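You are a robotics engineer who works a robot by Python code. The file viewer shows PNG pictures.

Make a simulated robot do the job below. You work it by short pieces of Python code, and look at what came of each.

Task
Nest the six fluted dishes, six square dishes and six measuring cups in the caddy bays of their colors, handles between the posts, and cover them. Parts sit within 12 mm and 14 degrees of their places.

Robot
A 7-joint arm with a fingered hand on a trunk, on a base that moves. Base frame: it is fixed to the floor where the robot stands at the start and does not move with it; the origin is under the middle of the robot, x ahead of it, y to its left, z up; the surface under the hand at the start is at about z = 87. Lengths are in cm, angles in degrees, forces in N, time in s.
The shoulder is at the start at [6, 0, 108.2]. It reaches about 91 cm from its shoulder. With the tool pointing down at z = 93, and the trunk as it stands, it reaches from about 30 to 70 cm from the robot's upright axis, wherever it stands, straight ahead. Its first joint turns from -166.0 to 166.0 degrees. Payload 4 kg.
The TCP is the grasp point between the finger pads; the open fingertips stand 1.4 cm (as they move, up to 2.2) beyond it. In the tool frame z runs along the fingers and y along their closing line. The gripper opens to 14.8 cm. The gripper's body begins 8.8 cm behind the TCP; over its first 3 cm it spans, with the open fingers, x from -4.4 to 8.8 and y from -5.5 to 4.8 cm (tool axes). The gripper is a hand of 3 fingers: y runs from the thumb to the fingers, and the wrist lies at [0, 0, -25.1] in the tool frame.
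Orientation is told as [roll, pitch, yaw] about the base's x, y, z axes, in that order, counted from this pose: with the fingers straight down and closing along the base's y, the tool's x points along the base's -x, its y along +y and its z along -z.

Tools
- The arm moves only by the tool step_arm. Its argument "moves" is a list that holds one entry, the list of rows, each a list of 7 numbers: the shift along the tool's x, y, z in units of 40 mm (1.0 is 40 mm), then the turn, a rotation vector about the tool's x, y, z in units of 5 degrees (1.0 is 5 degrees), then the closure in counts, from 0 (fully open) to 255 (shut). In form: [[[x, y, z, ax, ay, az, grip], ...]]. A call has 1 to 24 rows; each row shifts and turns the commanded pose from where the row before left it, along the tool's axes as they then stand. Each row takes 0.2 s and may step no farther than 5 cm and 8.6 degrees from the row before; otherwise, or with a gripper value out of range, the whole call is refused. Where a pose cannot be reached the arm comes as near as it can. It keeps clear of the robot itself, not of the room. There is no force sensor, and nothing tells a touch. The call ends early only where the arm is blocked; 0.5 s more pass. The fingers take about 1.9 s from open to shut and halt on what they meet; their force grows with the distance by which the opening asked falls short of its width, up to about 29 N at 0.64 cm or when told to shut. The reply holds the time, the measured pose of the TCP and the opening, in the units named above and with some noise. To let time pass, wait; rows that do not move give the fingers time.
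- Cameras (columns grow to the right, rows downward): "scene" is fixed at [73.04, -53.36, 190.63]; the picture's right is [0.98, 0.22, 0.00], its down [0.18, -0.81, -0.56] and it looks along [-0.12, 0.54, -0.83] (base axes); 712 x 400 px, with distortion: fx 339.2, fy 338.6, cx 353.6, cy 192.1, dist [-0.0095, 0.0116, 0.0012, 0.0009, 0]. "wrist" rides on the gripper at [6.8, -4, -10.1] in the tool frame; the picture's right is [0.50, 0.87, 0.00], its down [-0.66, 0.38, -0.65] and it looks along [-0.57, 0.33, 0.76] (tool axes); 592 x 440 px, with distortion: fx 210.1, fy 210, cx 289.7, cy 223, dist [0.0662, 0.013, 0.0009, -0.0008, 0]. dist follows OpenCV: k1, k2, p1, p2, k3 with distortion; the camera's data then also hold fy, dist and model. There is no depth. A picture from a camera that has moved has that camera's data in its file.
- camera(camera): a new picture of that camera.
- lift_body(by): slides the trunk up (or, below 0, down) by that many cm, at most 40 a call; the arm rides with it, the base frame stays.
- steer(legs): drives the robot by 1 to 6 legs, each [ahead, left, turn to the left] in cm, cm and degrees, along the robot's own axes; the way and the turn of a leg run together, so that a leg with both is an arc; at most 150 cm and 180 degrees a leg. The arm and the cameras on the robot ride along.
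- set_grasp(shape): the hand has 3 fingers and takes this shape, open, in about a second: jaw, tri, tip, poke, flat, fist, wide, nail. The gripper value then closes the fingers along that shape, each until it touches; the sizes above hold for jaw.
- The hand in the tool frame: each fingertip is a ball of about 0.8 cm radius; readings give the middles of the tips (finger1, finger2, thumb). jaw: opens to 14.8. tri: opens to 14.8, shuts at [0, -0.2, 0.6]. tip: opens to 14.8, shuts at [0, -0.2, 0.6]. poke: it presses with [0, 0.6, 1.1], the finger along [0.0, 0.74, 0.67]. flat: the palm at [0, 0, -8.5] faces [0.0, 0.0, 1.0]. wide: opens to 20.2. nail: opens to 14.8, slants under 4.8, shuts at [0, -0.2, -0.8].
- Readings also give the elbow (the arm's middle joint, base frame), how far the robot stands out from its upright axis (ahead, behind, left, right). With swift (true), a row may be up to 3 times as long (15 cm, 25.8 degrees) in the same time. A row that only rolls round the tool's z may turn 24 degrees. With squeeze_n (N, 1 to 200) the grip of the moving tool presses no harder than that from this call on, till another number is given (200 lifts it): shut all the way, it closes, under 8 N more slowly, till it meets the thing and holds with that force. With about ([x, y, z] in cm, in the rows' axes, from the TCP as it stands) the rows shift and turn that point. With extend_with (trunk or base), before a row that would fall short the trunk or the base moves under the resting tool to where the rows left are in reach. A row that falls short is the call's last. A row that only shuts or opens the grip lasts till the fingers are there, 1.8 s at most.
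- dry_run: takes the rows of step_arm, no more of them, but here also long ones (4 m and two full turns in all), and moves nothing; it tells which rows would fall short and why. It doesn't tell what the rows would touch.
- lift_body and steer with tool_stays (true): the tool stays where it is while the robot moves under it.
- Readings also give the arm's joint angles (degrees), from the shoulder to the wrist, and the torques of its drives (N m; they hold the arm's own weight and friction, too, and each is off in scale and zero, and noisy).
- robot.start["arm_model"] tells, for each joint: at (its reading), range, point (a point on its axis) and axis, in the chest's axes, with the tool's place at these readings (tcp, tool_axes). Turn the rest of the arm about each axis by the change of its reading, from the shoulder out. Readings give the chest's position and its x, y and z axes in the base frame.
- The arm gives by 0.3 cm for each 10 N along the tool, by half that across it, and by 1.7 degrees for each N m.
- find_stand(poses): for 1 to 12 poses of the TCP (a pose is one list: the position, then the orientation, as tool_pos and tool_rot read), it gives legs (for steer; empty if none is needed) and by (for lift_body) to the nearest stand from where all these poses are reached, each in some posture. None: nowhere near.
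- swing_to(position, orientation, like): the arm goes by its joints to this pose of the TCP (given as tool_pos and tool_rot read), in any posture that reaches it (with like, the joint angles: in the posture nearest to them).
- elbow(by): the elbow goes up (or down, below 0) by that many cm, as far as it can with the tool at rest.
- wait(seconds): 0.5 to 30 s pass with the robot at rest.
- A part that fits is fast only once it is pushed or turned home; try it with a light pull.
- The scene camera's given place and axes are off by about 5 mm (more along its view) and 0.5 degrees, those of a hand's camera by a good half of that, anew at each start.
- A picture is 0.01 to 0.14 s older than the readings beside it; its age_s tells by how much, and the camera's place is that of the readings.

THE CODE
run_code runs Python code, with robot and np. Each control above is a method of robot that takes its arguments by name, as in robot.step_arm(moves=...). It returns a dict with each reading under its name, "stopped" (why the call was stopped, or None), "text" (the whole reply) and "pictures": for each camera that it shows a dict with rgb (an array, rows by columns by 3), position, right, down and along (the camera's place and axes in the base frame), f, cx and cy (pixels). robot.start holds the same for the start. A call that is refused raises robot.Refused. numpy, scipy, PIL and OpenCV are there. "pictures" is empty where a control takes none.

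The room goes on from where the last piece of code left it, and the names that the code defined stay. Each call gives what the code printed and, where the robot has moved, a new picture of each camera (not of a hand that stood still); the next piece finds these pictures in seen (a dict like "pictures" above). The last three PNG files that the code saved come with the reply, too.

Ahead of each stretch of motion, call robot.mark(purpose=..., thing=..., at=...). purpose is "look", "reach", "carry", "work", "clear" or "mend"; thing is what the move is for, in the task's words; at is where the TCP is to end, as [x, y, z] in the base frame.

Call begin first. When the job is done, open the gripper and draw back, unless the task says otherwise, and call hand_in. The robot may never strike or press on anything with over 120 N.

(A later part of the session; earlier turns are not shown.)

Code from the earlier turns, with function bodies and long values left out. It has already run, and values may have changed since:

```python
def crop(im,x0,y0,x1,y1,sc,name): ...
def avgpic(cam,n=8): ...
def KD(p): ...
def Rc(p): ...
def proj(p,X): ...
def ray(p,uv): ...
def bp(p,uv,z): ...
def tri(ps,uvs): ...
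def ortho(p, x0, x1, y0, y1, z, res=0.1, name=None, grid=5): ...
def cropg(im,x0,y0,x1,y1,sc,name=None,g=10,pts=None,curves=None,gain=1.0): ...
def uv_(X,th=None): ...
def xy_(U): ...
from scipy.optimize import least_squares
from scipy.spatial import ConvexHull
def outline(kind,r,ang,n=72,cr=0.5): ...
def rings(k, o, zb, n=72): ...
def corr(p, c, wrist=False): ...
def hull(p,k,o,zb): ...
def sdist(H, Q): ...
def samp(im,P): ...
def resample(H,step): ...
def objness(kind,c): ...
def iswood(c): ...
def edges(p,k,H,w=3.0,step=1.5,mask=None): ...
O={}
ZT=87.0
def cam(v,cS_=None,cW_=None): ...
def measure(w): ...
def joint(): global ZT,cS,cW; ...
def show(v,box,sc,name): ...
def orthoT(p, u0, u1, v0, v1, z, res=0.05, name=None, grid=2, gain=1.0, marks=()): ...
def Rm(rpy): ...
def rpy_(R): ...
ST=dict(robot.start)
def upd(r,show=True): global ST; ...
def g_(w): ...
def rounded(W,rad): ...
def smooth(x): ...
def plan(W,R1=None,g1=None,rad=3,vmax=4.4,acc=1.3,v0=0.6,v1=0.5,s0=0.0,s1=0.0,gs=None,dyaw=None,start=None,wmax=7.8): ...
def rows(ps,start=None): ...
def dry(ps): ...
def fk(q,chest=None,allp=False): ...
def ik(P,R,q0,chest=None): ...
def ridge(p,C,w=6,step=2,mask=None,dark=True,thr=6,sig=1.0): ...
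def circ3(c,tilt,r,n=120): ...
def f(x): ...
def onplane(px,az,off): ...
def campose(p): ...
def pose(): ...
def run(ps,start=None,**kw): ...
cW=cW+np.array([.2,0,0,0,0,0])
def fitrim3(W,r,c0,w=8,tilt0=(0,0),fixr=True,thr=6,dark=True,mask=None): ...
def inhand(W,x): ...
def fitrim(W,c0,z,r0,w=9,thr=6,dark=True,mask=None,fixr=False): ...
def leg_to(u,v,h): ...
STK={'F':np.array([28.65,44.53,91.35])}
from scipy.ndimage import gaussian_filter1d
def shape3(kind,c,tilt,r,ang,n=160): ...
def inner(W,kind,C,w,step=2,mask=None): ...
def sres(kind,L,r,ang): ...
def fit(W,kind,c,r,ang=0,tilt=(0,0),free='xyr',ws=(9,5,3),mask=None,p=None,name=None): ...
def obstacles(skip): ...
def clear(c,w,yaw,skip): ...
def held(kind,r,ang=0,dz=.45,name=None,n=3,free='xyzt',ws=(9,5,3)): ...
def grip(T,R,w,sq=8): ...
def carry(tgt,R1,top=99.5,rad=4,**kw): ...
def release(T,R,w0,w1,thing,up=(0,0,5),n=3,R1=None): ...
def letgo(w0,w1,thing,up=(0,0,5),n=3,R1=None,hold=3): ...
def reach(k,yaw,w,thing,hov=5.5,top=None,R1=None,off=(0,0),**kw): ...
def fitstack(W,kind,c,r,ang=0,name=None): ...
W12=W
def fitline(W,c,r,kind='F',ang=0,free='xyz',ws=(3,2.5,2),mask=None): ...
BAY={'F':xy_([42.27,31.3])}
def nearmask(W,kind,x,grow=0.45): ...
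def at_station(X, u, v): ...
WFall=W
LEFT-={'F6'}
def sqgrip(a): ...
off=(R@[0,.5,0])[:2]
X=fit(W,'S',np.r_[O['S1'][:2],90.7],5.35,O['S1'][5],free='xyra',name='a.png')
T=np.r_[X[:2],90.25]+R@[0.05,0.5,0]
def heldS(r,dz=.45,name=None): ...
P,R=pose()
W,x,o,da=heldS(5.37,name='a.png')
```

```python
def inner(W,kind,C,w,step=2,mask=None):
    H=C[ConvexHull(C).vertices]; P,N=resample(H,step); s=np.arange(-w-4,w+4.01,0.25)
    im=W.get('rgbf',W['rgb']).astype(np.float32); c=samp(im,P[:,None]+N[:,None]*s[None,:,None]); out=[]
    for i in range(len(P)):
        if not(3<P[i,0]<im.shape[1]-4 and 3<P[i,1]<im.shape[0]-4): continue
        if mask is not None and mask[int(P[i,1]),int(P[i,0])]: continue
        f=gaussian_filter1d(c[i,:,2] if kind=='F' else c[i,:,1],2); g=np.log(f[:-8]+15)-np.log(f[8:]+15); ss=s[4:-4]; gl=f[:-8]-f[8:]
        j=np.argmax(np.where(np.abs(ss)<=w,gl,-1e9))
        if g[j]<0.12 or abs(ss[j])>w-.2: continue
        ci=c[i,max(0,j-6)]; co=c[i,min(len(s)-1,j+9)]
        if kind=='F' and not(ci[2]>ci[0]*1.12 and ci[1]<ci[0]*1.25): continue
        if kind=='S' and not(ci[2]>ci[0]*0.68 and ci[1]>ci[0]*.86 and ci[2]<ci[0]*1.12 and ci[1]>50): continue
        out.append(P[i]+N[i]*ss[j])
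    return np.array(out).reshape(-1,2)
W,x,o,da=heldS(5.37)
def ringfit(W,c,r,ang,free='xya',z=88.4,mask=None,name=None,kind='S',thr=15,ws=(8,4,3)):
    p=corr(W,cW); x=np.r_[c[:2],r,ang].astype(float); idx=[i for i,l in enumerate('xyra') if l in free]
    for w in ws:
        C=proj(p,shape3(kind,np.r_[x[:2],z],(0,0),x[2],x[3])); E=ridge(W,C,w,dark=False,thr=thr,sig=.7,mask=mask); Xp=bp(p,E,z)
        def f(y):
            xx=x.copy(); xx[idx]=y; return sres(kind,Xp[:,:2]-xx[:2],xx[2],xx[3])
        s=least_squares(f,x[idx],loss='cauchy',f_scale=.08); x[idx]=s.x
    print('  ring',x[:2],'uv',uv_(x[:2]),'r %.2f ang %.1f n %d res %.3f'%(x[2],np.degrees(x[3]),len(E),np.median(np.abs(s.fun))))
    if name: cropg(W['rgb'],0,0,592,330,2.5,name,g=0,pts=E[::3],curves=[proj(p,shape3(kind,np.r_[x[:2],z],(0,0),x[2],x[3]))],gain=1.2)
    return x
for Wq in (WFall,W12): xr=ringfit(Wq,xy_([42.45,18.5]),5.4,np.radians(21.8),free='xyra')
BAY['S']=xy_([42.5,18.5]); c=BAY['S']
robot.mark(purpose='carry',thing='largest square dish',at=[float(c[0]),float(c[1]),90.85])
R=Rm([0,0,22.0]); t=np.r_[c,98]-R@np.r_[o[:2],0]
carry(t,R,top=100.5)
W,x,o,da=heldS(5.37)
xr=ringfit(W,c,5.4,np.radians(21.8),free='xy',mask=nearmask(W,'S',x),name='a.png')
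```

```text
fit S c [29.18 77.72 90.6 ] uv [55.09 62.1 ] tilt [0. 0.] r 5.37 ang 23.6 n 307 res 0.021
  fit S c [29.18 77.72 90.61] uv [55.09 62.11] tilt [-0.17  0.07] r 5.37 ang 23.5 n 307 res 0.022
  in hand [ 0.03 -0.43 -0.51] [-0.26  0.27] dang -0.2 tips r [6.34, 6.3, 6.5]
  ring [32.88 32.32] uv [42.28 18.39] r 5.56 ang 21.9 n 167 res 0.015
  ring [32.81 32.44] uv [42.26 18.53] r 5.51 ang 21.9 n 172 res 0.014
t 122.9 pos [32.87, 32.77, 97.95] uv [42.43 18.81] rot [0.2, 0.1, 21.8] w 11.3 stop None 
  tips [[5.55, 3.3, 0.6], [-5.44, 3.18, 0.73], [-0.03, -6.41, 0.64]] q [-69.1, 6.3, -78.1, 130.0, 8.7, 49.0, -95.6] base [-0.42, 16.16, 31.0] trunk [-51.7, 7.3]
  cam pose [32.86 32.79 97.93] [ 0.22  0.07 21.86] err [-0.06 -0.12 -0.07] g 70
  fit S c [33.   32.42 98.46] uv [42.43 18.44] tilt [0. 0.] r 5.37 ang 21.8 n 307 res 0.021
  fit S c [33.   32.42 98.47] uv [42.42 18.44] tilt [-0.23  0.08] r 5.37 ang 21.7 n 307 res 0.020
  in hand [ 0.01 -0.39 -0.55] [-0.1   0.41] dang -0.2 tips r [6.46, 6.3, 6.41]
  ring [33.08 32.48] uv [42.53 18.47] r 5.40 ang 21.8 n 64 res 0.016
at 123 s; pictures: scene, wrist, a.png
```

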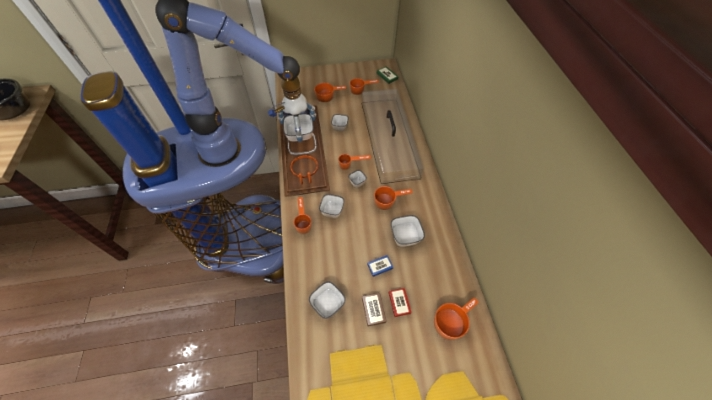

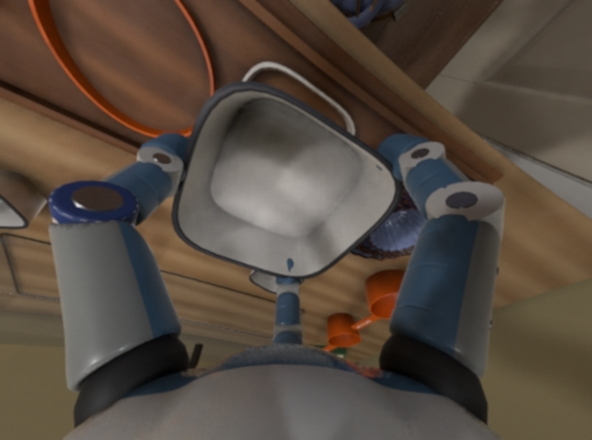

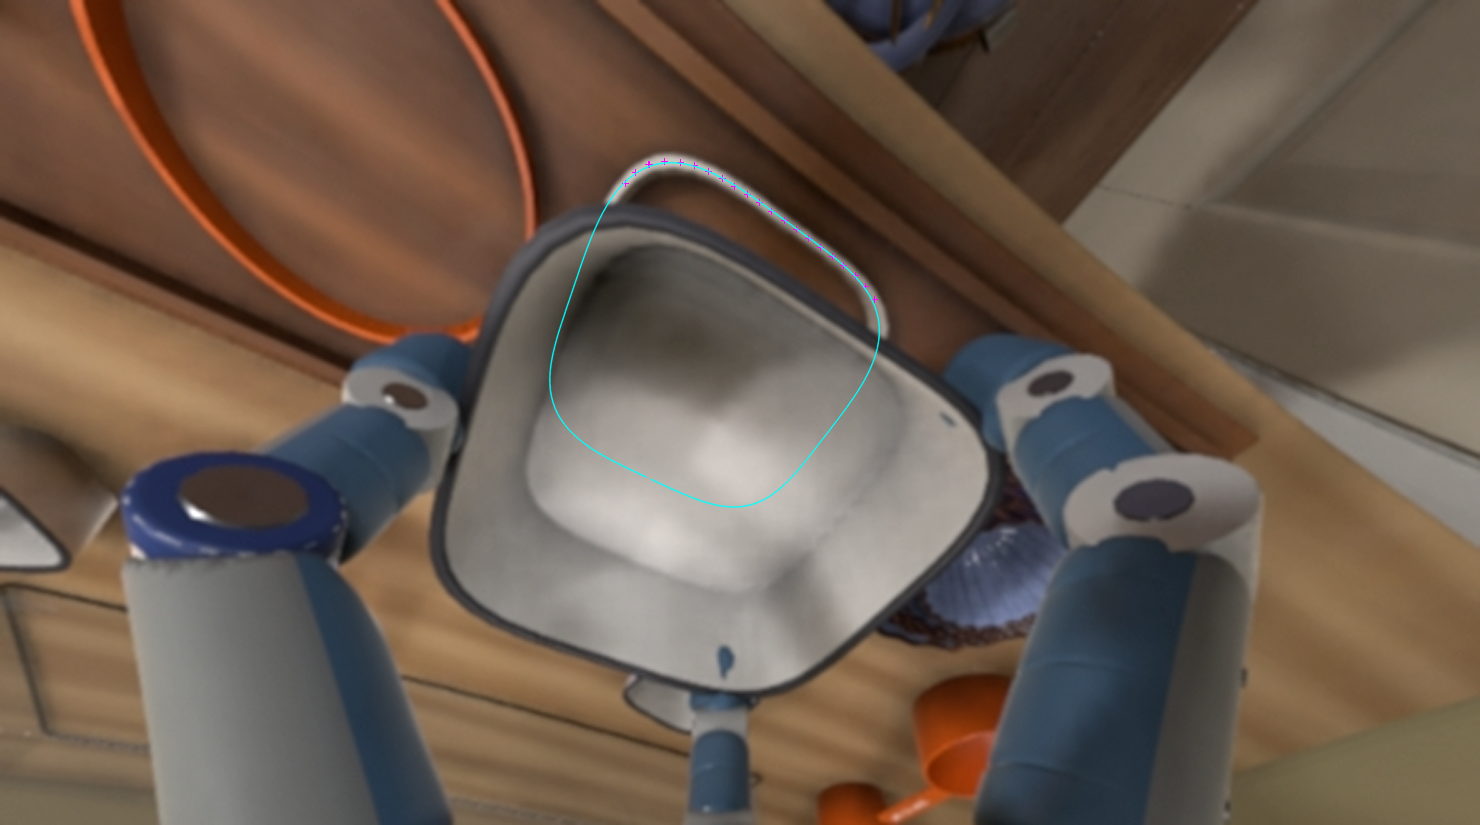

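```python
xr=ringfit(W,c,5.45,np.radians(21.8),free='xyr',mask=nearmask(W,'S',x))
c=xy_([42.55,18.5]); R=Rm([0,0,22.0])
T=np.r_[c,90.8]-R@np.r_[o[:2],0]
P0,R0_=pose(); run(plan([T+[0,0,2.5],T],R,vmax=1.8,v1=0.25,s1=2,start=(P0,R0_)),start=(P0,R0_))
W,x,o,da=heldS(5.37)
assert x[2]<91.7
letgo(10.75,13.4,'largest square dish',up=(0.3,-0.8,7),n=2,hold=3)
W=avgpic('wrist',4); x=fitstack(W,'S',np.r_[c,91.35],5.37,np.radians(21.8),name='a.png')
STK['S']=x[:3].copy(); LEFT-={'S1'}
```

```text
ring [33.22 32.65] uv [42.71 18.58] r 5.58 ang 21.8 n 66 res 0.012
t 124.4 pos [32.91, 32.8, 90.89] uv [42.48 18.83] rot [-0.2, 0.2, 22.0] w 11.27 stop None 
  tips [[5.55, 3.3, 0.6], [-5.44, 3.21, 0.64], [-0.03, -6.41, 0.64]] q [-49.3, 20.3, -60.9, 134.5, 28.5, 39.0, -113.9] base [-0.42, 16.16, 31.0] trunk [-51.7, 7.3]
  cam pose [32.8  32.85 90.93] [-0.35  0.17 22.  ] err [-0.15 -0.04  0.13] g 70
  fit S c [32.95 32.5  91.5 ] uv [42.41 18.54] tilt [0. 0.] r 5.37 ang 22.1 n 308 res 0.022
  fit S c [32.93 32.52 91.51] uv [42.4  18.56] tilt [-0.33 -0.25] r 5.37 ang 21.9 n 307 res 0.021
  in hand [ 0.01 -0.36 -0.59] [0.28 0.05] dang -0.0 tips r [6.46, 6.32, 6.41]
t 128.1 pos [33.05, 31.94, 97.97] uv [42.3  17.97] rot [-0.1, -0.3, 21.8] w 13.38 stop None 
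  tips [[6.52, 3.84, 0.62], [-6.56, 3.79, 0.6], [-0.01, -7.46, 0.54]] q [-69.9, 6.5, -80.1, 130.5, 8.5, 48.5, -96.7] base [-0.42, 16.16, 31.0] trunk [-51.7, 7.3]
  cam pose [33.   31.93 97.89] [-0.17 -0.15 21.84] err [-0.1  -0.12 -0.04] g 24
  fit S c [32.94 32.47 91.35] uv [42.39 18.5 ] tilt [0. 0.] r 5.37 ang 21.9 n 219 res 0.017
  fit S c [32.93 32.45 91.4 ] uv [42.37 18.49] tilt [0. 0.] r 5.37 ang 21.9 n 219 res 0.022
  fit S c [32.93 32.45 91.4 ] uv [42.37 18.5 ] tilt [-0.1  -0.12] r 5.37 ang 21.9 n 219 res 0.019
at 128 s; pictures: scene, wrist, a.png
```

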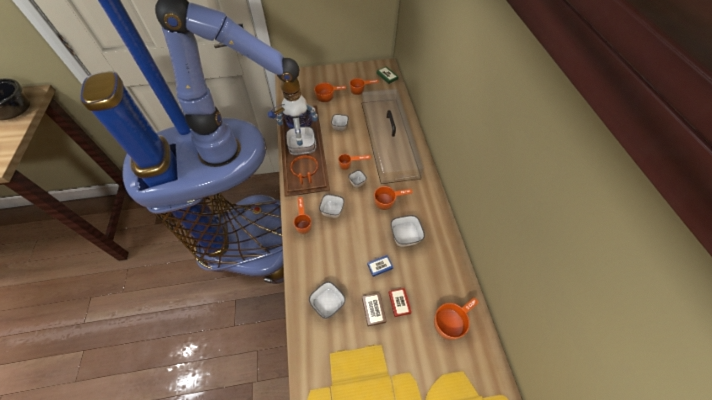

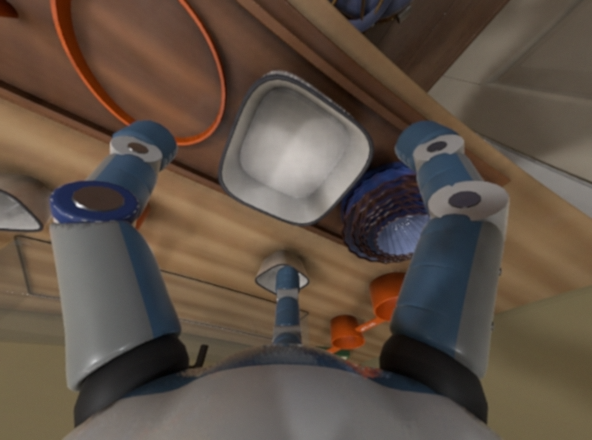

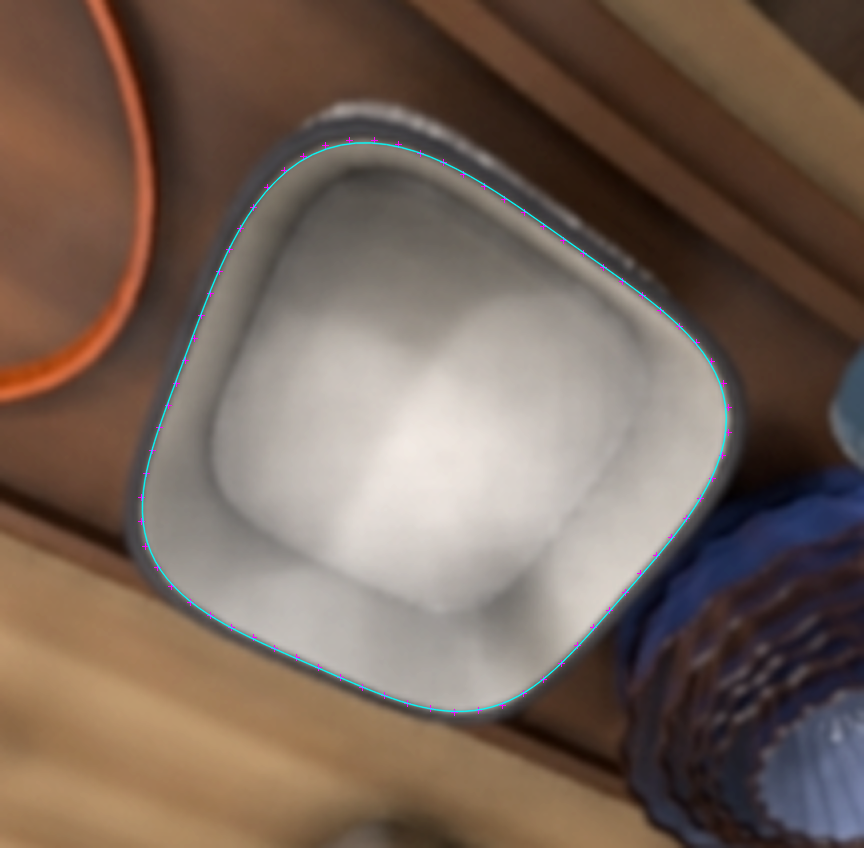

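```python
O['S2'][:2]=[79.33,1.76]; O['S2'][5]=np.radians(25.6); O['S2'][2]=5.08
robot.mark(purpose='reach',thing='second square dish',at=[79.1,2.2,90.2])
lg=leg_to(6.0,-17,ST['robot x, y, heading'][2])
r=upd(robot.steer(legs=[lg])); print(uv_(r['robot x, y, heading'][:2]))
R=Rm([0,0,25.6]); off=(R@[0,.4,0])[:2]
print(clear(O['S2'][:2]+off,12.4,25.6,['S2']))
W=reach('S2',25.6,12.4,'second square dish',top=98,off=off); WS2=W
X=fit(W,'S',np.r_[O['S2'][:2],90.65],4.78,O['S2'][5],free='xyra',name='a.png')
```

```text
t 130.7 pos [45.14, 1.83, 97.97] uv [ 42.8  -14.47] rot [-0.3, -0.1, 21.7] w 13.38 stop None 
  tips [[6.52, 3.84, 0.62], [-6.56, 3.79, 0.6], [-0.01, -7.46, 0.54]] q [-69.2, 6.9, -79.7, 130.4, 8.9, 48.6, -97.2] base [11.67, -13.75, 30.6] trunk [-51.7, 7.3]
[  5.97 -17.02]
(5.5, 'C3')
t 133.5 pos [79.34, 1.79, 96.07] uv [ 74.71 -26.76] rot [0.1, 0.1, 25.9] w 12.43 stop None 
  tips [[6.08, 3.55, 0.55], [-6.0, 3.51, 0.61], [0.03, -7.04, 0.59]] q [7.9, 65.8, -43.5, 34.2, 39.0, 88.2, -115.8] base [11.66, -13.73, 30.6] trunk [-51.7, 7.3]
  cam pose [79.26  1.98 96.26] [ 0.1   0.13 25.87] err [ 0.11 -0.14  0.12] g 41
  fit S c [79.22  1.87 90.65] uv [ 74.63 -26.65] tilt [0. 0.] r 4.78 ang 25.4 n 206 res 0.018
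at 133 s; pictures: scene, wrist, a.png
```

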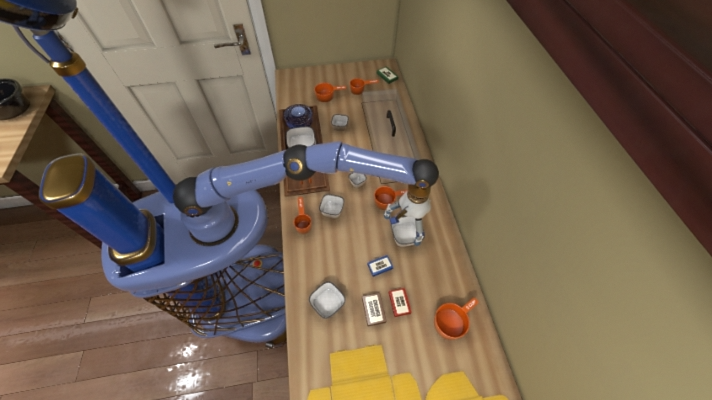

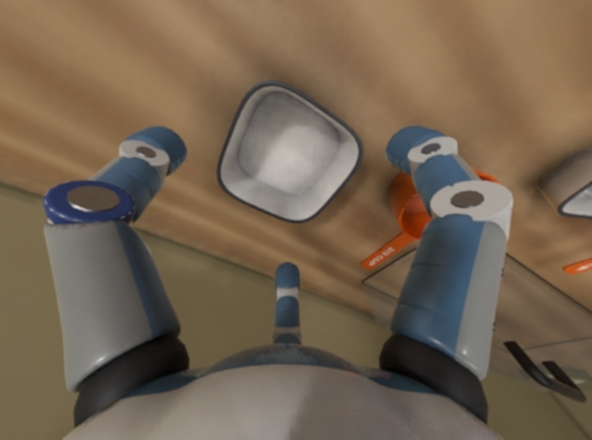

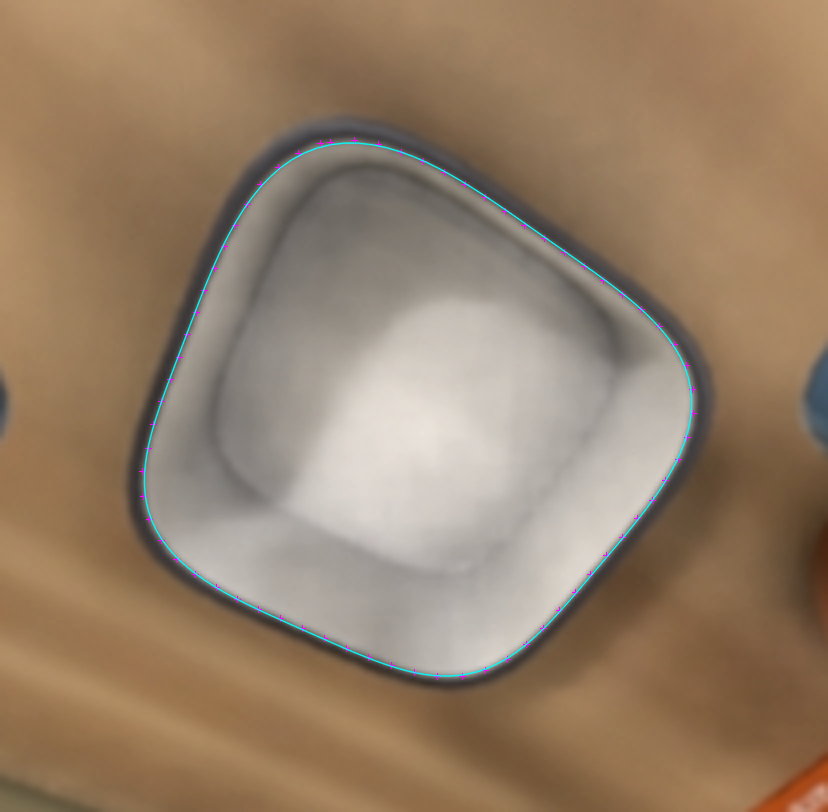

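```python
R=Rm([0,0,25.4]); T=np.r_[X[:2],90.33]+R@[0.0,0.38,0]
grip(T,R,9.55,sq=8)
W,x,o,da=heldS(4.78,dz=.35,name='a.png')
```

```text
t 135.8 pos [79.06, 2.39, 90.33] uv [ 74.67 -26.1 ] rot [0.1, 0.1, 25.4] w 10.11 stop None 
  tips [[5.03, 2.89, 0.59], [-4.92, 2.74, 0.53], [-0.02, -6.19, 0.67]] q [4.5, 68.2, -44.7, 42.9, 41.7, 79.8, -118.3] base [11.66, -13.73, 30.6] trunk [-51.7, 7.3]
  cam pose [78.98  2.39 90.19] [-0.14  0.09 25.42] err [-0.08  0.18 -0.14] g 90
  fit S c [79.21  1.84 90.63] uv [ 74.61 -26.67] tilt [0. 0.] r 4.78 ang 25.2 n 269 res 0.022
  fit S c [79.21  1.84 90.63] uv [ 74.61 -26.67] tilt [0.02 0.02] r 4.78 ang 25.2 n 270 res 0.022
  in hand [ 0.03 -0.6  -0.44] [ 0.08 -0.16] dang -0.2 tips r [5.8, 5.63, 6.19]
at 136 s; pictures: scene, wrist, a.png
```

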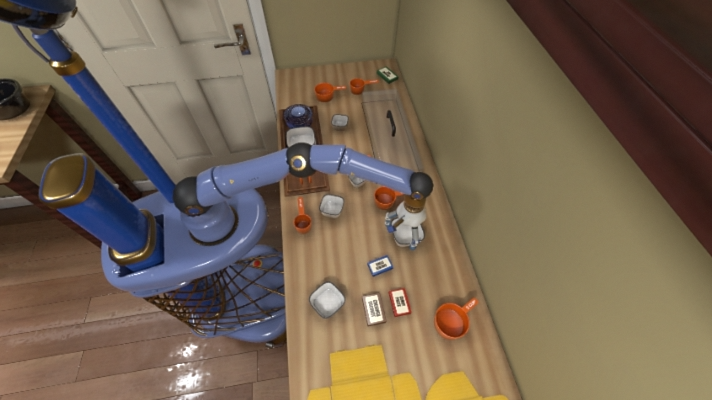

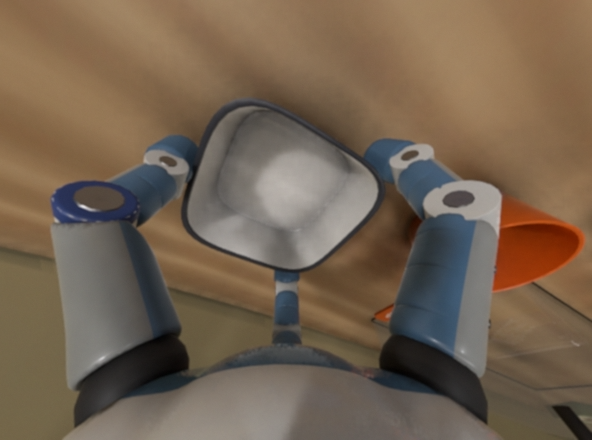

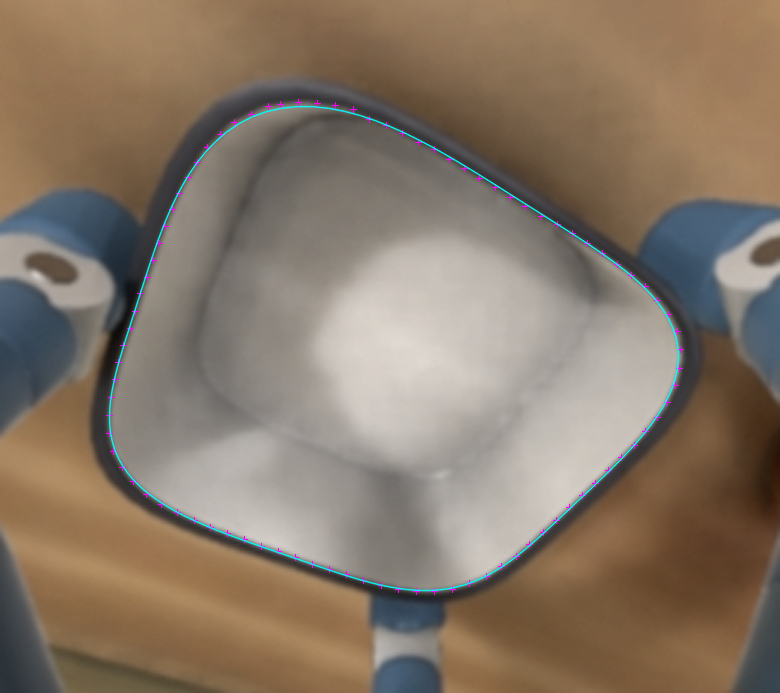

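```python
SANG=21.9
def toS(r,o,da,thing,top=100,**kw):
    c=STK['S']; R=Rm([0,0,SANG-da]); t=np.r_[c[:2],c[2]+6.0]-R@np.r_[o[:2],0]
    robot.mark(purpose='carry',thing=thing,at=[float(t[0]),float(t[1]),float(c[2]+1.95)])
    carry(t,R,top=top,**kw)
    W,x,o,da=heldS(r,dz=-o[2])
    xs=fit(W,'S',c,r+.59,np.radians(SANG),free='xy',ws=(5,3,3),mask=nearmask(W,'S',x,.5),name='a.png')
    return W,x,o,da,xs
W,x,o,da,xs=toS(4.78,o,da,'second square dish')
```

```text
t 140.0 pos [33.0, 32.95, 97.44] uv [42.62 18.94] rot [0.2, 0.2, 22.1] w 10.02 stop None 
  tips [[5.03, 2.89, 0.59], [-4.92, 2.74, 0.53], [-0.02, -6.19, 0.67]] q [-78.3, 35.7, -55.2, 98.5, 32.6, 63.3, -68.3] base [11.66, -13.73, 30.6] trunk [-51.7, 7.3]
  cam pose [32.86 32.95 97.34] [-0.04  0.2  21.89] err [ 0.13 -0.07 -0.05] g 90
  fit S c [33.07 32.39 97.77] uv [42.48 18.39] tilt [0. 0.] r 4.78 ang 21.7 n 264 res 0.022
  fit S c [33.08 32.38 97.78] uv [42.49 18.37] tilt [0.2  0.28] r 4.78 ang 21.8 n 264 res 0.021
  in hand [ 0.01 -0.61 -0.43] [ 0.01 -0.32] dang -0.1 tips r [5.8, 5.63, 6.19]
  fit S c [32.83 32.39 91.4 ] uv [42.25 18.47] tilt [0. 0.] r 5.37 ang 21.9 n 70 res 0.014
at 140 s; pictures: scene, wrist, a.png
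```

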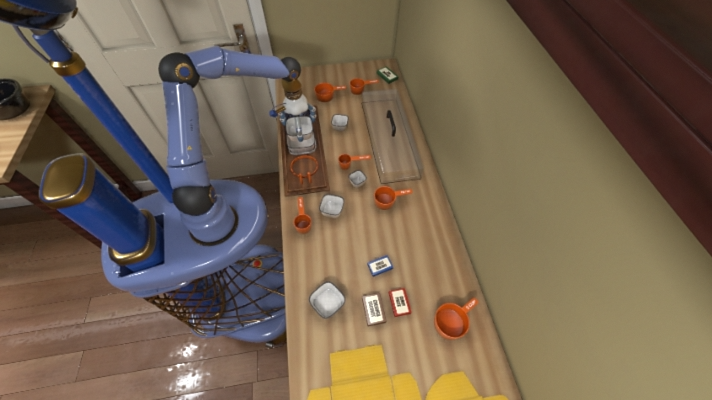

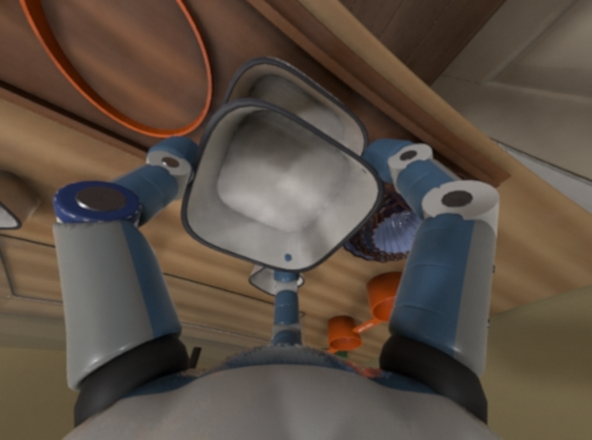

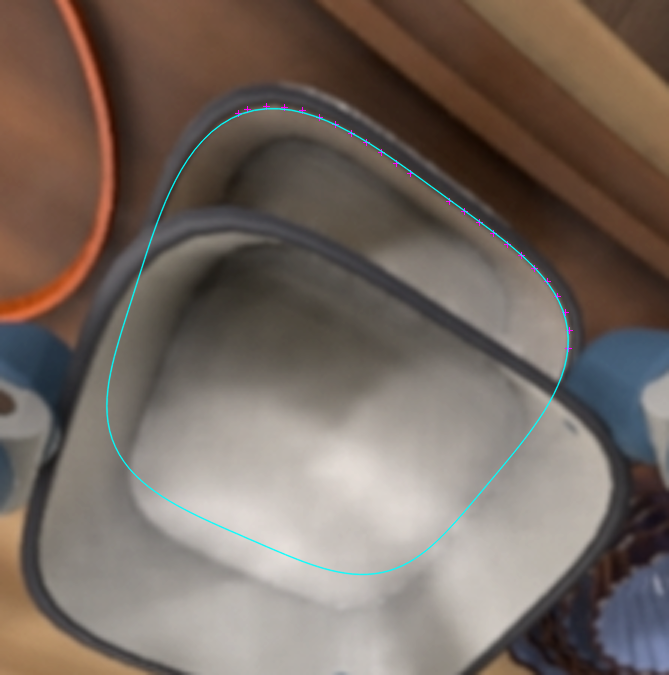

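```python
def nestS(k,r,o,da,xs,w0,w1,thing,up):
    c=0.6*xs[:2]+0.4*STK['S'][:2]; c=c+0.3*(BAY['S']-c); R=Rm([0,0,SANG-da])
    T=np.r_[c,STK['S'][2]+1.93]-R@np.r_[o[:2],0]
    release(T,R,w0,w1,thing,up=up)
    W=avgpic('wrist',4); x=fitstack(W,'S',np.r_[c,STK['S'][2]+.33],r,np.radians(SANG),name='a.png')
    LEFT.discard(k); return W,x
BAY['S']=xy_([42.42,18.5])
W,x=nestS('S2',4.78,o,da,xs,9.55,12.0,'second square dish',(0.3,-0.8,5))
```

```text
t 141.2 pos [32.64, 33.11, 93.43] uv [42.34 19.21] rot [0.0, -0.3, 22.0] w 10.01 stop None 
  tips [[5.03, 2.89, 0.59], [-4.92, 2.74, 0.53], [-0.04, -6.15, 0.76]] q [-77.5, 38.9, -52.8, 101.4, 35.9, 57.9, -70.3] base [11.66, -13.73, 30.6] trunk [-51.7, 7.3]
  cam pose [32.69 33.2  93.44] [-0.08 -0.43 21.9 ] err [0.01 0.2  0.11] g 90
t 144.5 pos [32.97, 32.13, 98.25] uv [42.29 18.18] rot [0.1, -0.4, 22.0] w 11.97 stop None 
  tips [[5.91, 3.44, 0.62], [-5.9, 3.36, 0.61], [-0.01, -6.83, 0.64]] q [-80.2, 34.0, -56.9, 99.9, 31.4, 63.2, -68.0] base [11.66, -13.73, 30.6] trunk [-51.7, 7.3]
  cam pose [32.96 32.26 98.46] [-0.07 -0.5  22.03] err [-0.03 -0.14  0.02] g 48
  fit S c [33.18 32.22 91.73] uv [42.52 18.19] tilt [0. 0.] r 4.78 ang 21.5 n 195 res 0.035
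  fit S c [33.14 32.18 91.87] uv [42.47 18.16] tilt [0. 0.] r 4.78 ang 21.5 n 197 res 0.018
  fit S c [33.14 32.18 91.83] uv [42.48 18.17] tilt [ 0.17 -0.54] r 4.78 ang 21.4 n 197 res 0.018
at 145 s; pictures: scene, wrist, a.png
```

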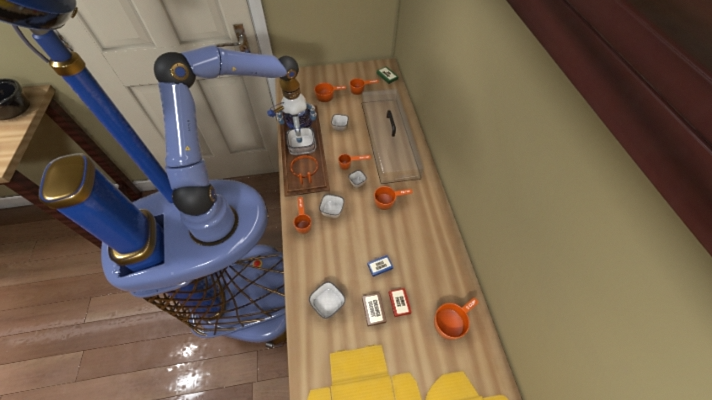

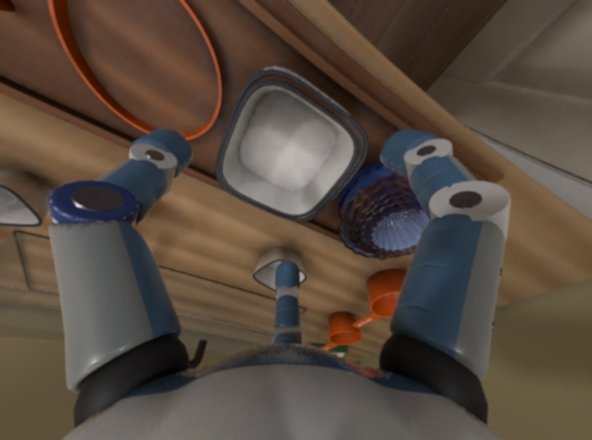

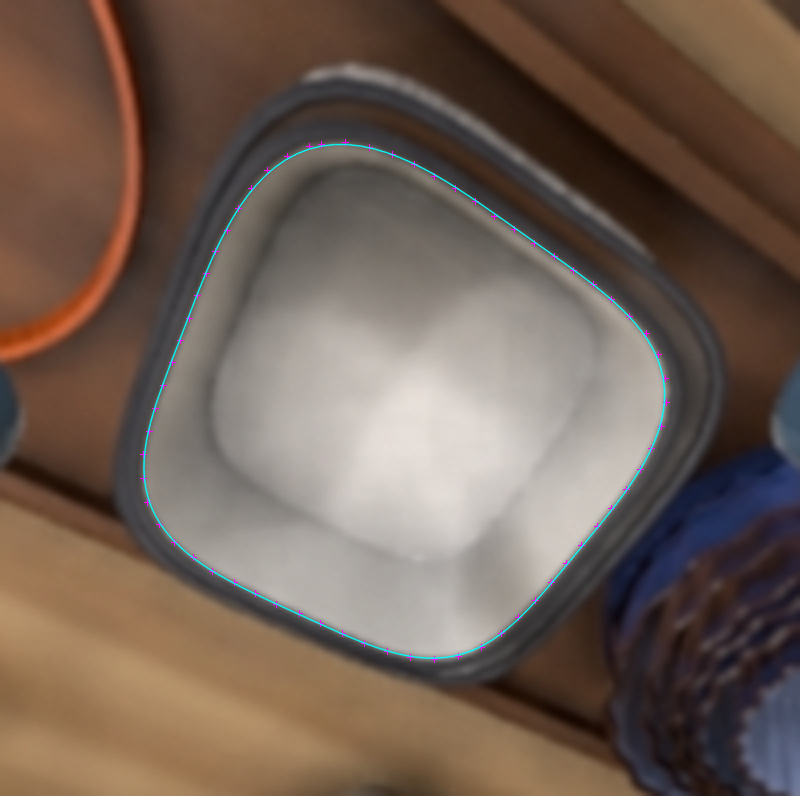

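```python
STK['S']=np.array([33.14,32.18,91.8])
def reach(k,yaw,w,thing,hov=5.5,top=None,R1=None,off=(0,0),via=None,**kw):
    P,R=pose(); c=O[k]; z=ZT+c[4]; tgt=np.array([c[0]+off[0],c[1]+off[1],z+hov]); top=max(P[2],tgt[2])+1.5 if top is None else top
    robot.mark(purpose='reach',thing=thing,at=[float(tgt[0]),float(tgt[1]),float(z-.4)])
    d=tgt-P
    if via is None: Wp=[np.r_[(P+d*0.2)[:2],top],np.r_[(P+d*0.92)[:2],top],tgt]; rad=5
    else:
        v=np.r_[xy_(via),top]; Wp=[v,np.r_[(tgt+(v-tgt)*.1)[:2],top],tgt]; rad=9
    ps=plan(Wp,Rm([0,0,yaw]) if R1 is None else R1,g_(w),rad=rad,s1=1,gs=(0,6),**kw)
    t=dry(ps+[(np.r_[tgt[:2],z-.7],ps[-1][1],0)])
    if not t.startswith('every'): raise RuntimeError(t)
    run(ps); return avgpic('wrist',4)
def carry(tgt,R1,top=99.5,rad=4,via=None,**kw):
    P,R=pose(); tgt=np.array(tgt,float); top2=max(top,tgt[2]+2.5)
    Wp=[[P[0],P[1],top]]+([np.r_[xy_(via),top2]] if via is not None else [])+[[tgt[0],tgt[1],top2],tgt]
    ps=plan(Wp,R1,rad=rad,v0=0.35,acc=1.1,s0=3,s1=1,**kw)
    t=dry(ps)
    if not t.startswith('every'): raise RuntimeError(t)
    return run(ps)
O['S3'][:2]=[59.35,-26.4]; O['S3'][5]=np.radians(-34.2); O['S3'][2]=4.5
R=Rm([0,0,-34.2]); off=(R@[0,.4,0])[:2]
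W=reach('S3',-34.2,11.2,'third square dish',top=98.4,off=off,via=(51,-14)); WS3=W
X=fit(W,'S',np.r_[O['S3'][:2],90.6],4.19,O['S3'][5],free='xyra',name='a.png',ws=(12,5,3))
```

```text
t 148.8 pos [59.63, -26.24, 95.6] uv [ 46.27 -45.87] rot [0.0, 0.4, -34.5] w 11.29 stop None 
  tips [[5.61, 3.24, 0.56], [-5.59, 3.26, 0.63], [0.03, -6.43, 0.57]] q [6.6, 41.0, -62.6, 101.0, 40.3, 64.2, -107.5] base [11.66, -13.73, 30.6] trunk [-51.7, 7.3]
  cam pose [ 59.64 -26.18  95.68] [ -0.09   0.23 -34.36] err [ 0.06 -0.11 -0.35] g 62
  fit S c [ 59.32 -26.1   90.6 ] uv [ 46.02 -45.62] tilt [0. 0.] r 4.20 ang -34.7 n 185 res 0.020
at 149 s; pictures: scene, wrist, a.png
```

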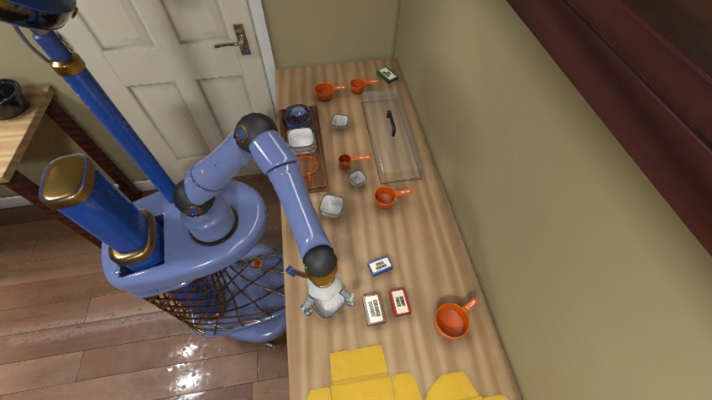

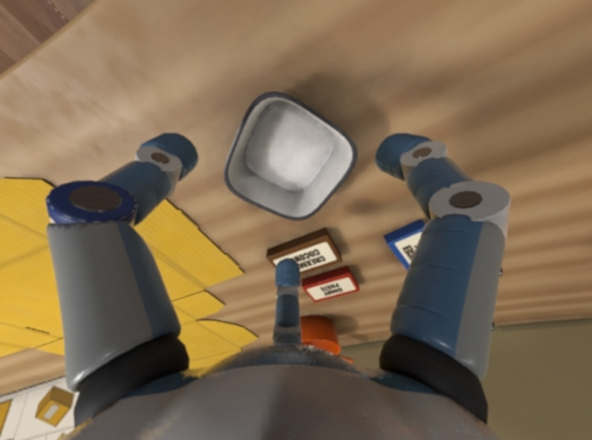

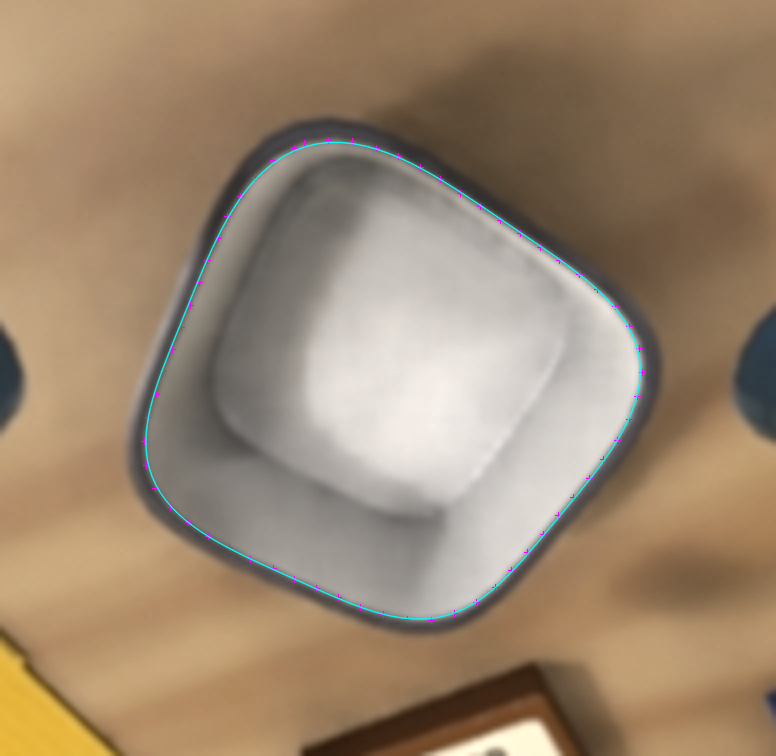

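```python
def gripS(X,r,sq=8,dz=.28):
    w,d=sqgrip(r+.3); R=Rm([0,0,np.degrees(X[6])]); T=np.r_[X[:2],X[2]-dz]+R@[0,d-.05,0]
    grip(T,R,w-1.5,sq=sq)
    W,x,o,da=heldS(r,dz=dz,name='b.png')
    print('asked',round(w-1.5,2),'read',ST['grip_width'])
    assert 0.25<ST['grip_width']-(w-1.5)<1.3 and -0.9<o[2]<0.0 and np.hypot(*x[3:5])<3
    return W,x,o,da,w
W,x,o,da,w=gripS(X,4.2)
W,x,o,da,xs=toS(4.2,o,da,'third square dish',via=(50,-14),rad=6)
```

```text
t 151.1 pos [59.36, -25.83, 90.41] uv [ 46.16 -45.39] rot [0.0, 0.3, -34.5] w 9.05 stop None 
  tips [[4.46, 2.48, 0.65], [-4.51, 2.52, 0.63], [0.04, -5.68, 0.7]] q [8.9, 44.1, -57.3, 104.8, 44.3, 57.0, -110.1] base [11.66, -13.73, 30.6] trunk [-51.7, 7.3]
  cam pose [ 59.39 -25.53  90.42] [ -0.17   0.28 -34.41] err [-0.13  0.27  0.1 ] g 112
  fit S c [ 58.99 -26.07  90.65] uv [ 45.73 -45.48] tilt [0. 0.] r 4.20 ang -34.5 n 231 res 0.020
  fit S c [ 58.99 -26.09  90.64] uv [ 45.72 -45.49] tilt [ 0.41 -0.19] r 4.20 ang -34.4 n 231 res 0.021
  in hand [ 0.02 -0.69 -0.21] [ 0.21 -0.62] dang 0.0 tips r [5.1, 5.17, 5.68]
asked 8.32 read 9.05
t 155.8 pos [32.97, 32.72, 97.49] uv [42.51 18.73] rot [0.0, -0.6, 21.9] w 9.03 stop None 
  tips [[4.39, 2.45, 0.57], [-4.51, 2.52, 0.63], [0.04, -5.68, 0.7]] q [-79.6, 35.6, -56.6, 99.4, 32.7, 62.8, -68.4] base [11.66, -13.73, 30.6] trunk [-51.7, 7.3]
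  cam pose [32.95 32.74 97.57] [-0.1  -0.43 21.81] err [ 0.05 -0.08 -0.23] g 112
  fit S c [33.21 32.11 97.86] uv [42.51 18.08] tilt [0. 0.] r 4.20 ang 21.8 n 205 res 0.020
  fit S c [33.22 32.11 97.82] uv [42.52 18.08] tilt [ 0.53 -0.35] r 4.20 ang 21.8 n 205 res 0.021
  in hand [-0.01 -0.68 -0.24] [ 0.09 -0.46] dang -0.0 tips r [5.03, 5.17, 5.68]
  fit S c [33.04 32.18 91.8 ] uv [42.38 18.2 ] tilt [0. 0.] r 4.79 ang 21.9 n 65 res 0.009
at 156 s; pictures: scene, wrist, b.png, a.png
```

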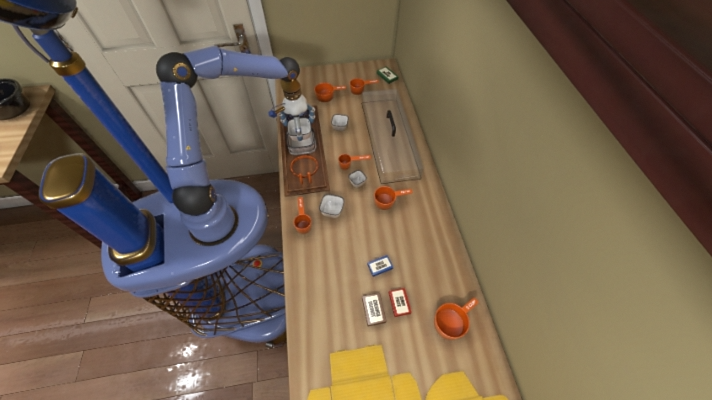

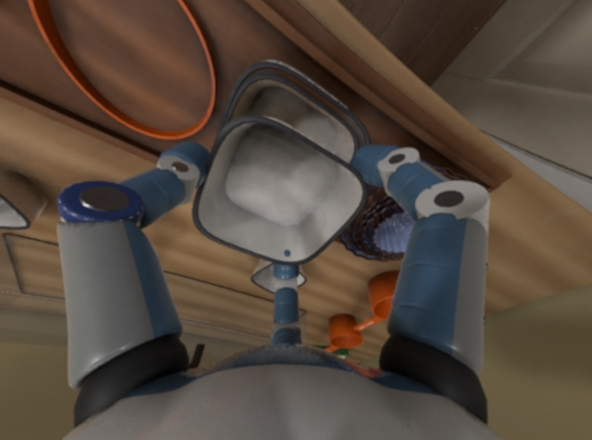

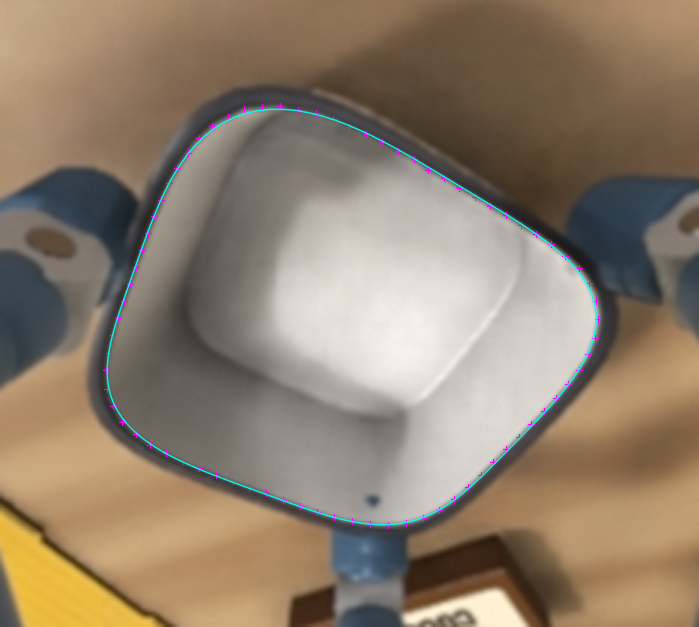

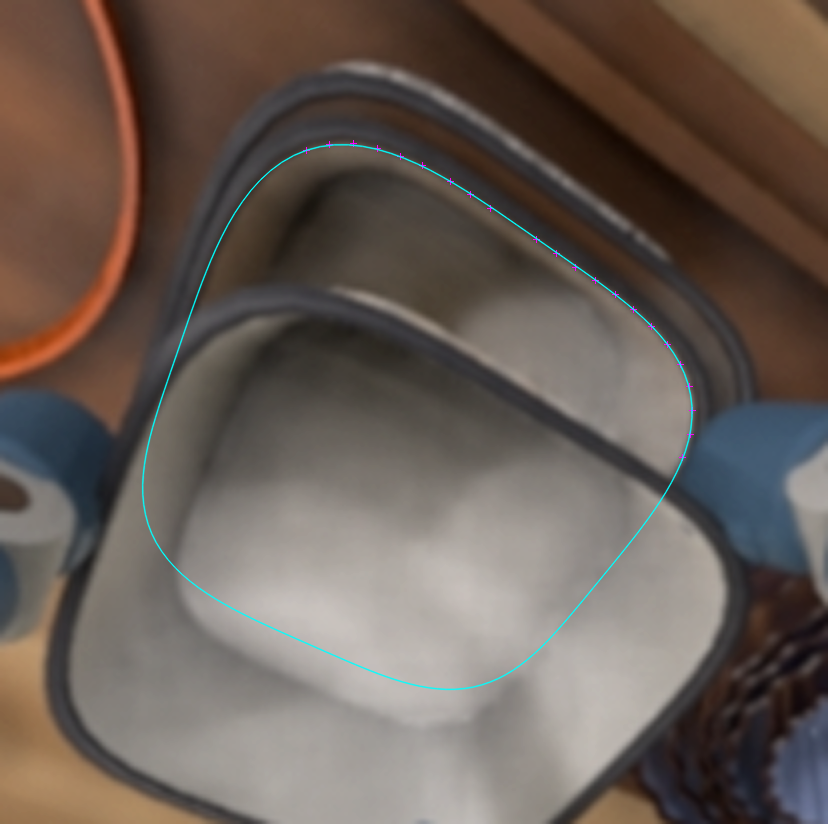

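```python
W,x=nestS('S3',4.2,o,da,xs,w-1.5,w+.9,'third square dish',(0.5,-0.8,4.8))
O['S4'][:2]=[52.5,5.5]; O['S4'][5]=np.radians(-.8); O['S4'][2]=3.9
print(clear(O['S4'][:2],9.9,-.8,['S4']))
```

```text
t 157.0 pos [32.72, 32.9, 93.69] uv [42.34 18.99] rot [0.0, 0.1, 21.9] w 9.03 stop None 
  tips [[4.39, 2.45, 0.57], [-4.51, 2.52, 0.63], [0.04, -5.68, 0.7]] q [-78.0, 39.0, -54.0, 101.4, 36.6, 58.9, -70.9] base [11.66, -13.73, 30.6] trunk [-51.7, 7.3]
  cam pose [32.71 33.06 93.75] [-0.02  0.13 21.72] err [-0.07  0.17  0.02] g 112
t 160.5 pos [33.5, 32.01, 98.73] uv [42.75 17.88] rot [0.0, 0.1, 21.9] w 10.43 stop None 
  tips [[5.29, 3.03, 0.56], [-5.32, 3.08, 0.55], [0.02, -6.02, 0.64]] q [-80.0, 34.3, -58.1, 99.7, 32.2, 64.3, -69.2] base [11.66, -13.73, 30.6] trunk [-51.7, 7.3]
  cam pose [33.22 32.12 98.67] [ 0.03  0.03 21.78] err [ 0.02 -0.14  0.12] g 70
  fit S c [32.9  32.32 92.13] uv [42.3  18.38] tilt [0. 0.] r 4.20 ang 21.5 n 172 res 0.016
  fit S c [32.89 32.3  92.19] uv [42.28 18.37] tilt [0. 0.] r 4.20 ang 21.5 n 173 res 0.017
  fit S c [32.89 32.31 92.17] uv [42.28 18.38] tilt [ 0.1 -0.5] r 4.20 ang 21.4 n 173 res 0.016
(4.1, 'C5')
at 160 s; pictures: scene, wrist, a.png
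```

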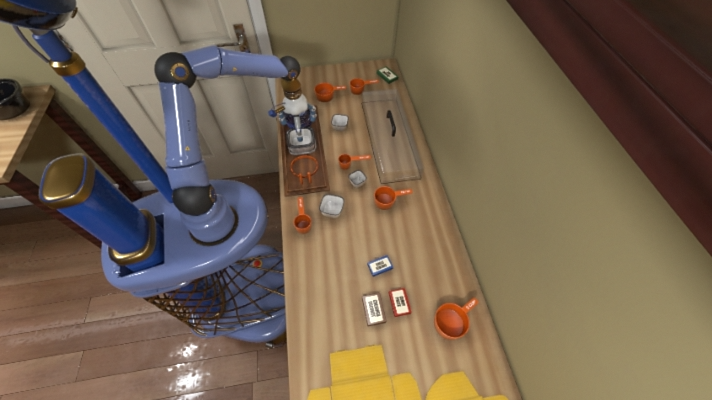

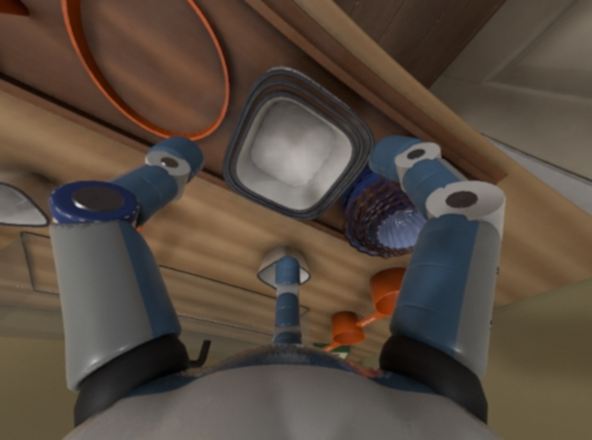

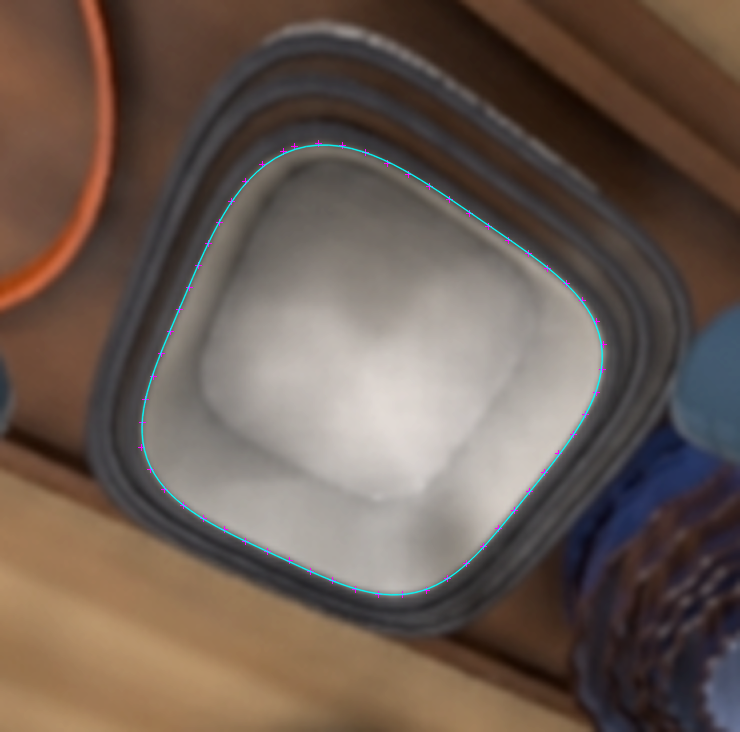

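```python
STK['S']=np.array([32.92,32.31,92.15])
R=Rm([0,0,-.8]); off=(R@[0,.3,0])[:2]
W=reach('S4',-.8,9.9,'fourth square dish',top=98.6,off=off); WS4=W
X=fit(W,'S',np.r_[O['S4'][:2],90.6],3.61,O['S4'][5],free='xyra',name='a.png',ws=(12,5,3))
```

```text
t 163.0 pos [52.84, 5.74, 95.8] uv [ 51.39 -13.58] rot [0.1, 0.1, -0.6] w 9.9 stop None 
  tips [[5.0, 2.84, 0.65], [-5.0, 2.89, 0.57], [-0.03, -5.87, 0.56]] q [-45.2, 29.8, -64.1, 115.2, 32.8, 55.6, -94.2] base [11.66, -13.73, 30.6] trunk [-51.7, 7.3]
  cam pose [52.57  5.8  95.86] [-0.02  0.17 -0.64] err [ 0.07  0.   -0.06] g 84
  fit S c [52.32  5.68 90.6 ] uv [ 50.88 -13.45] tilt [0. 0.] r 3.65 ang -1.2 n 158 res 0.017
at 163 s; pictures: scene, wrist, a.png
```

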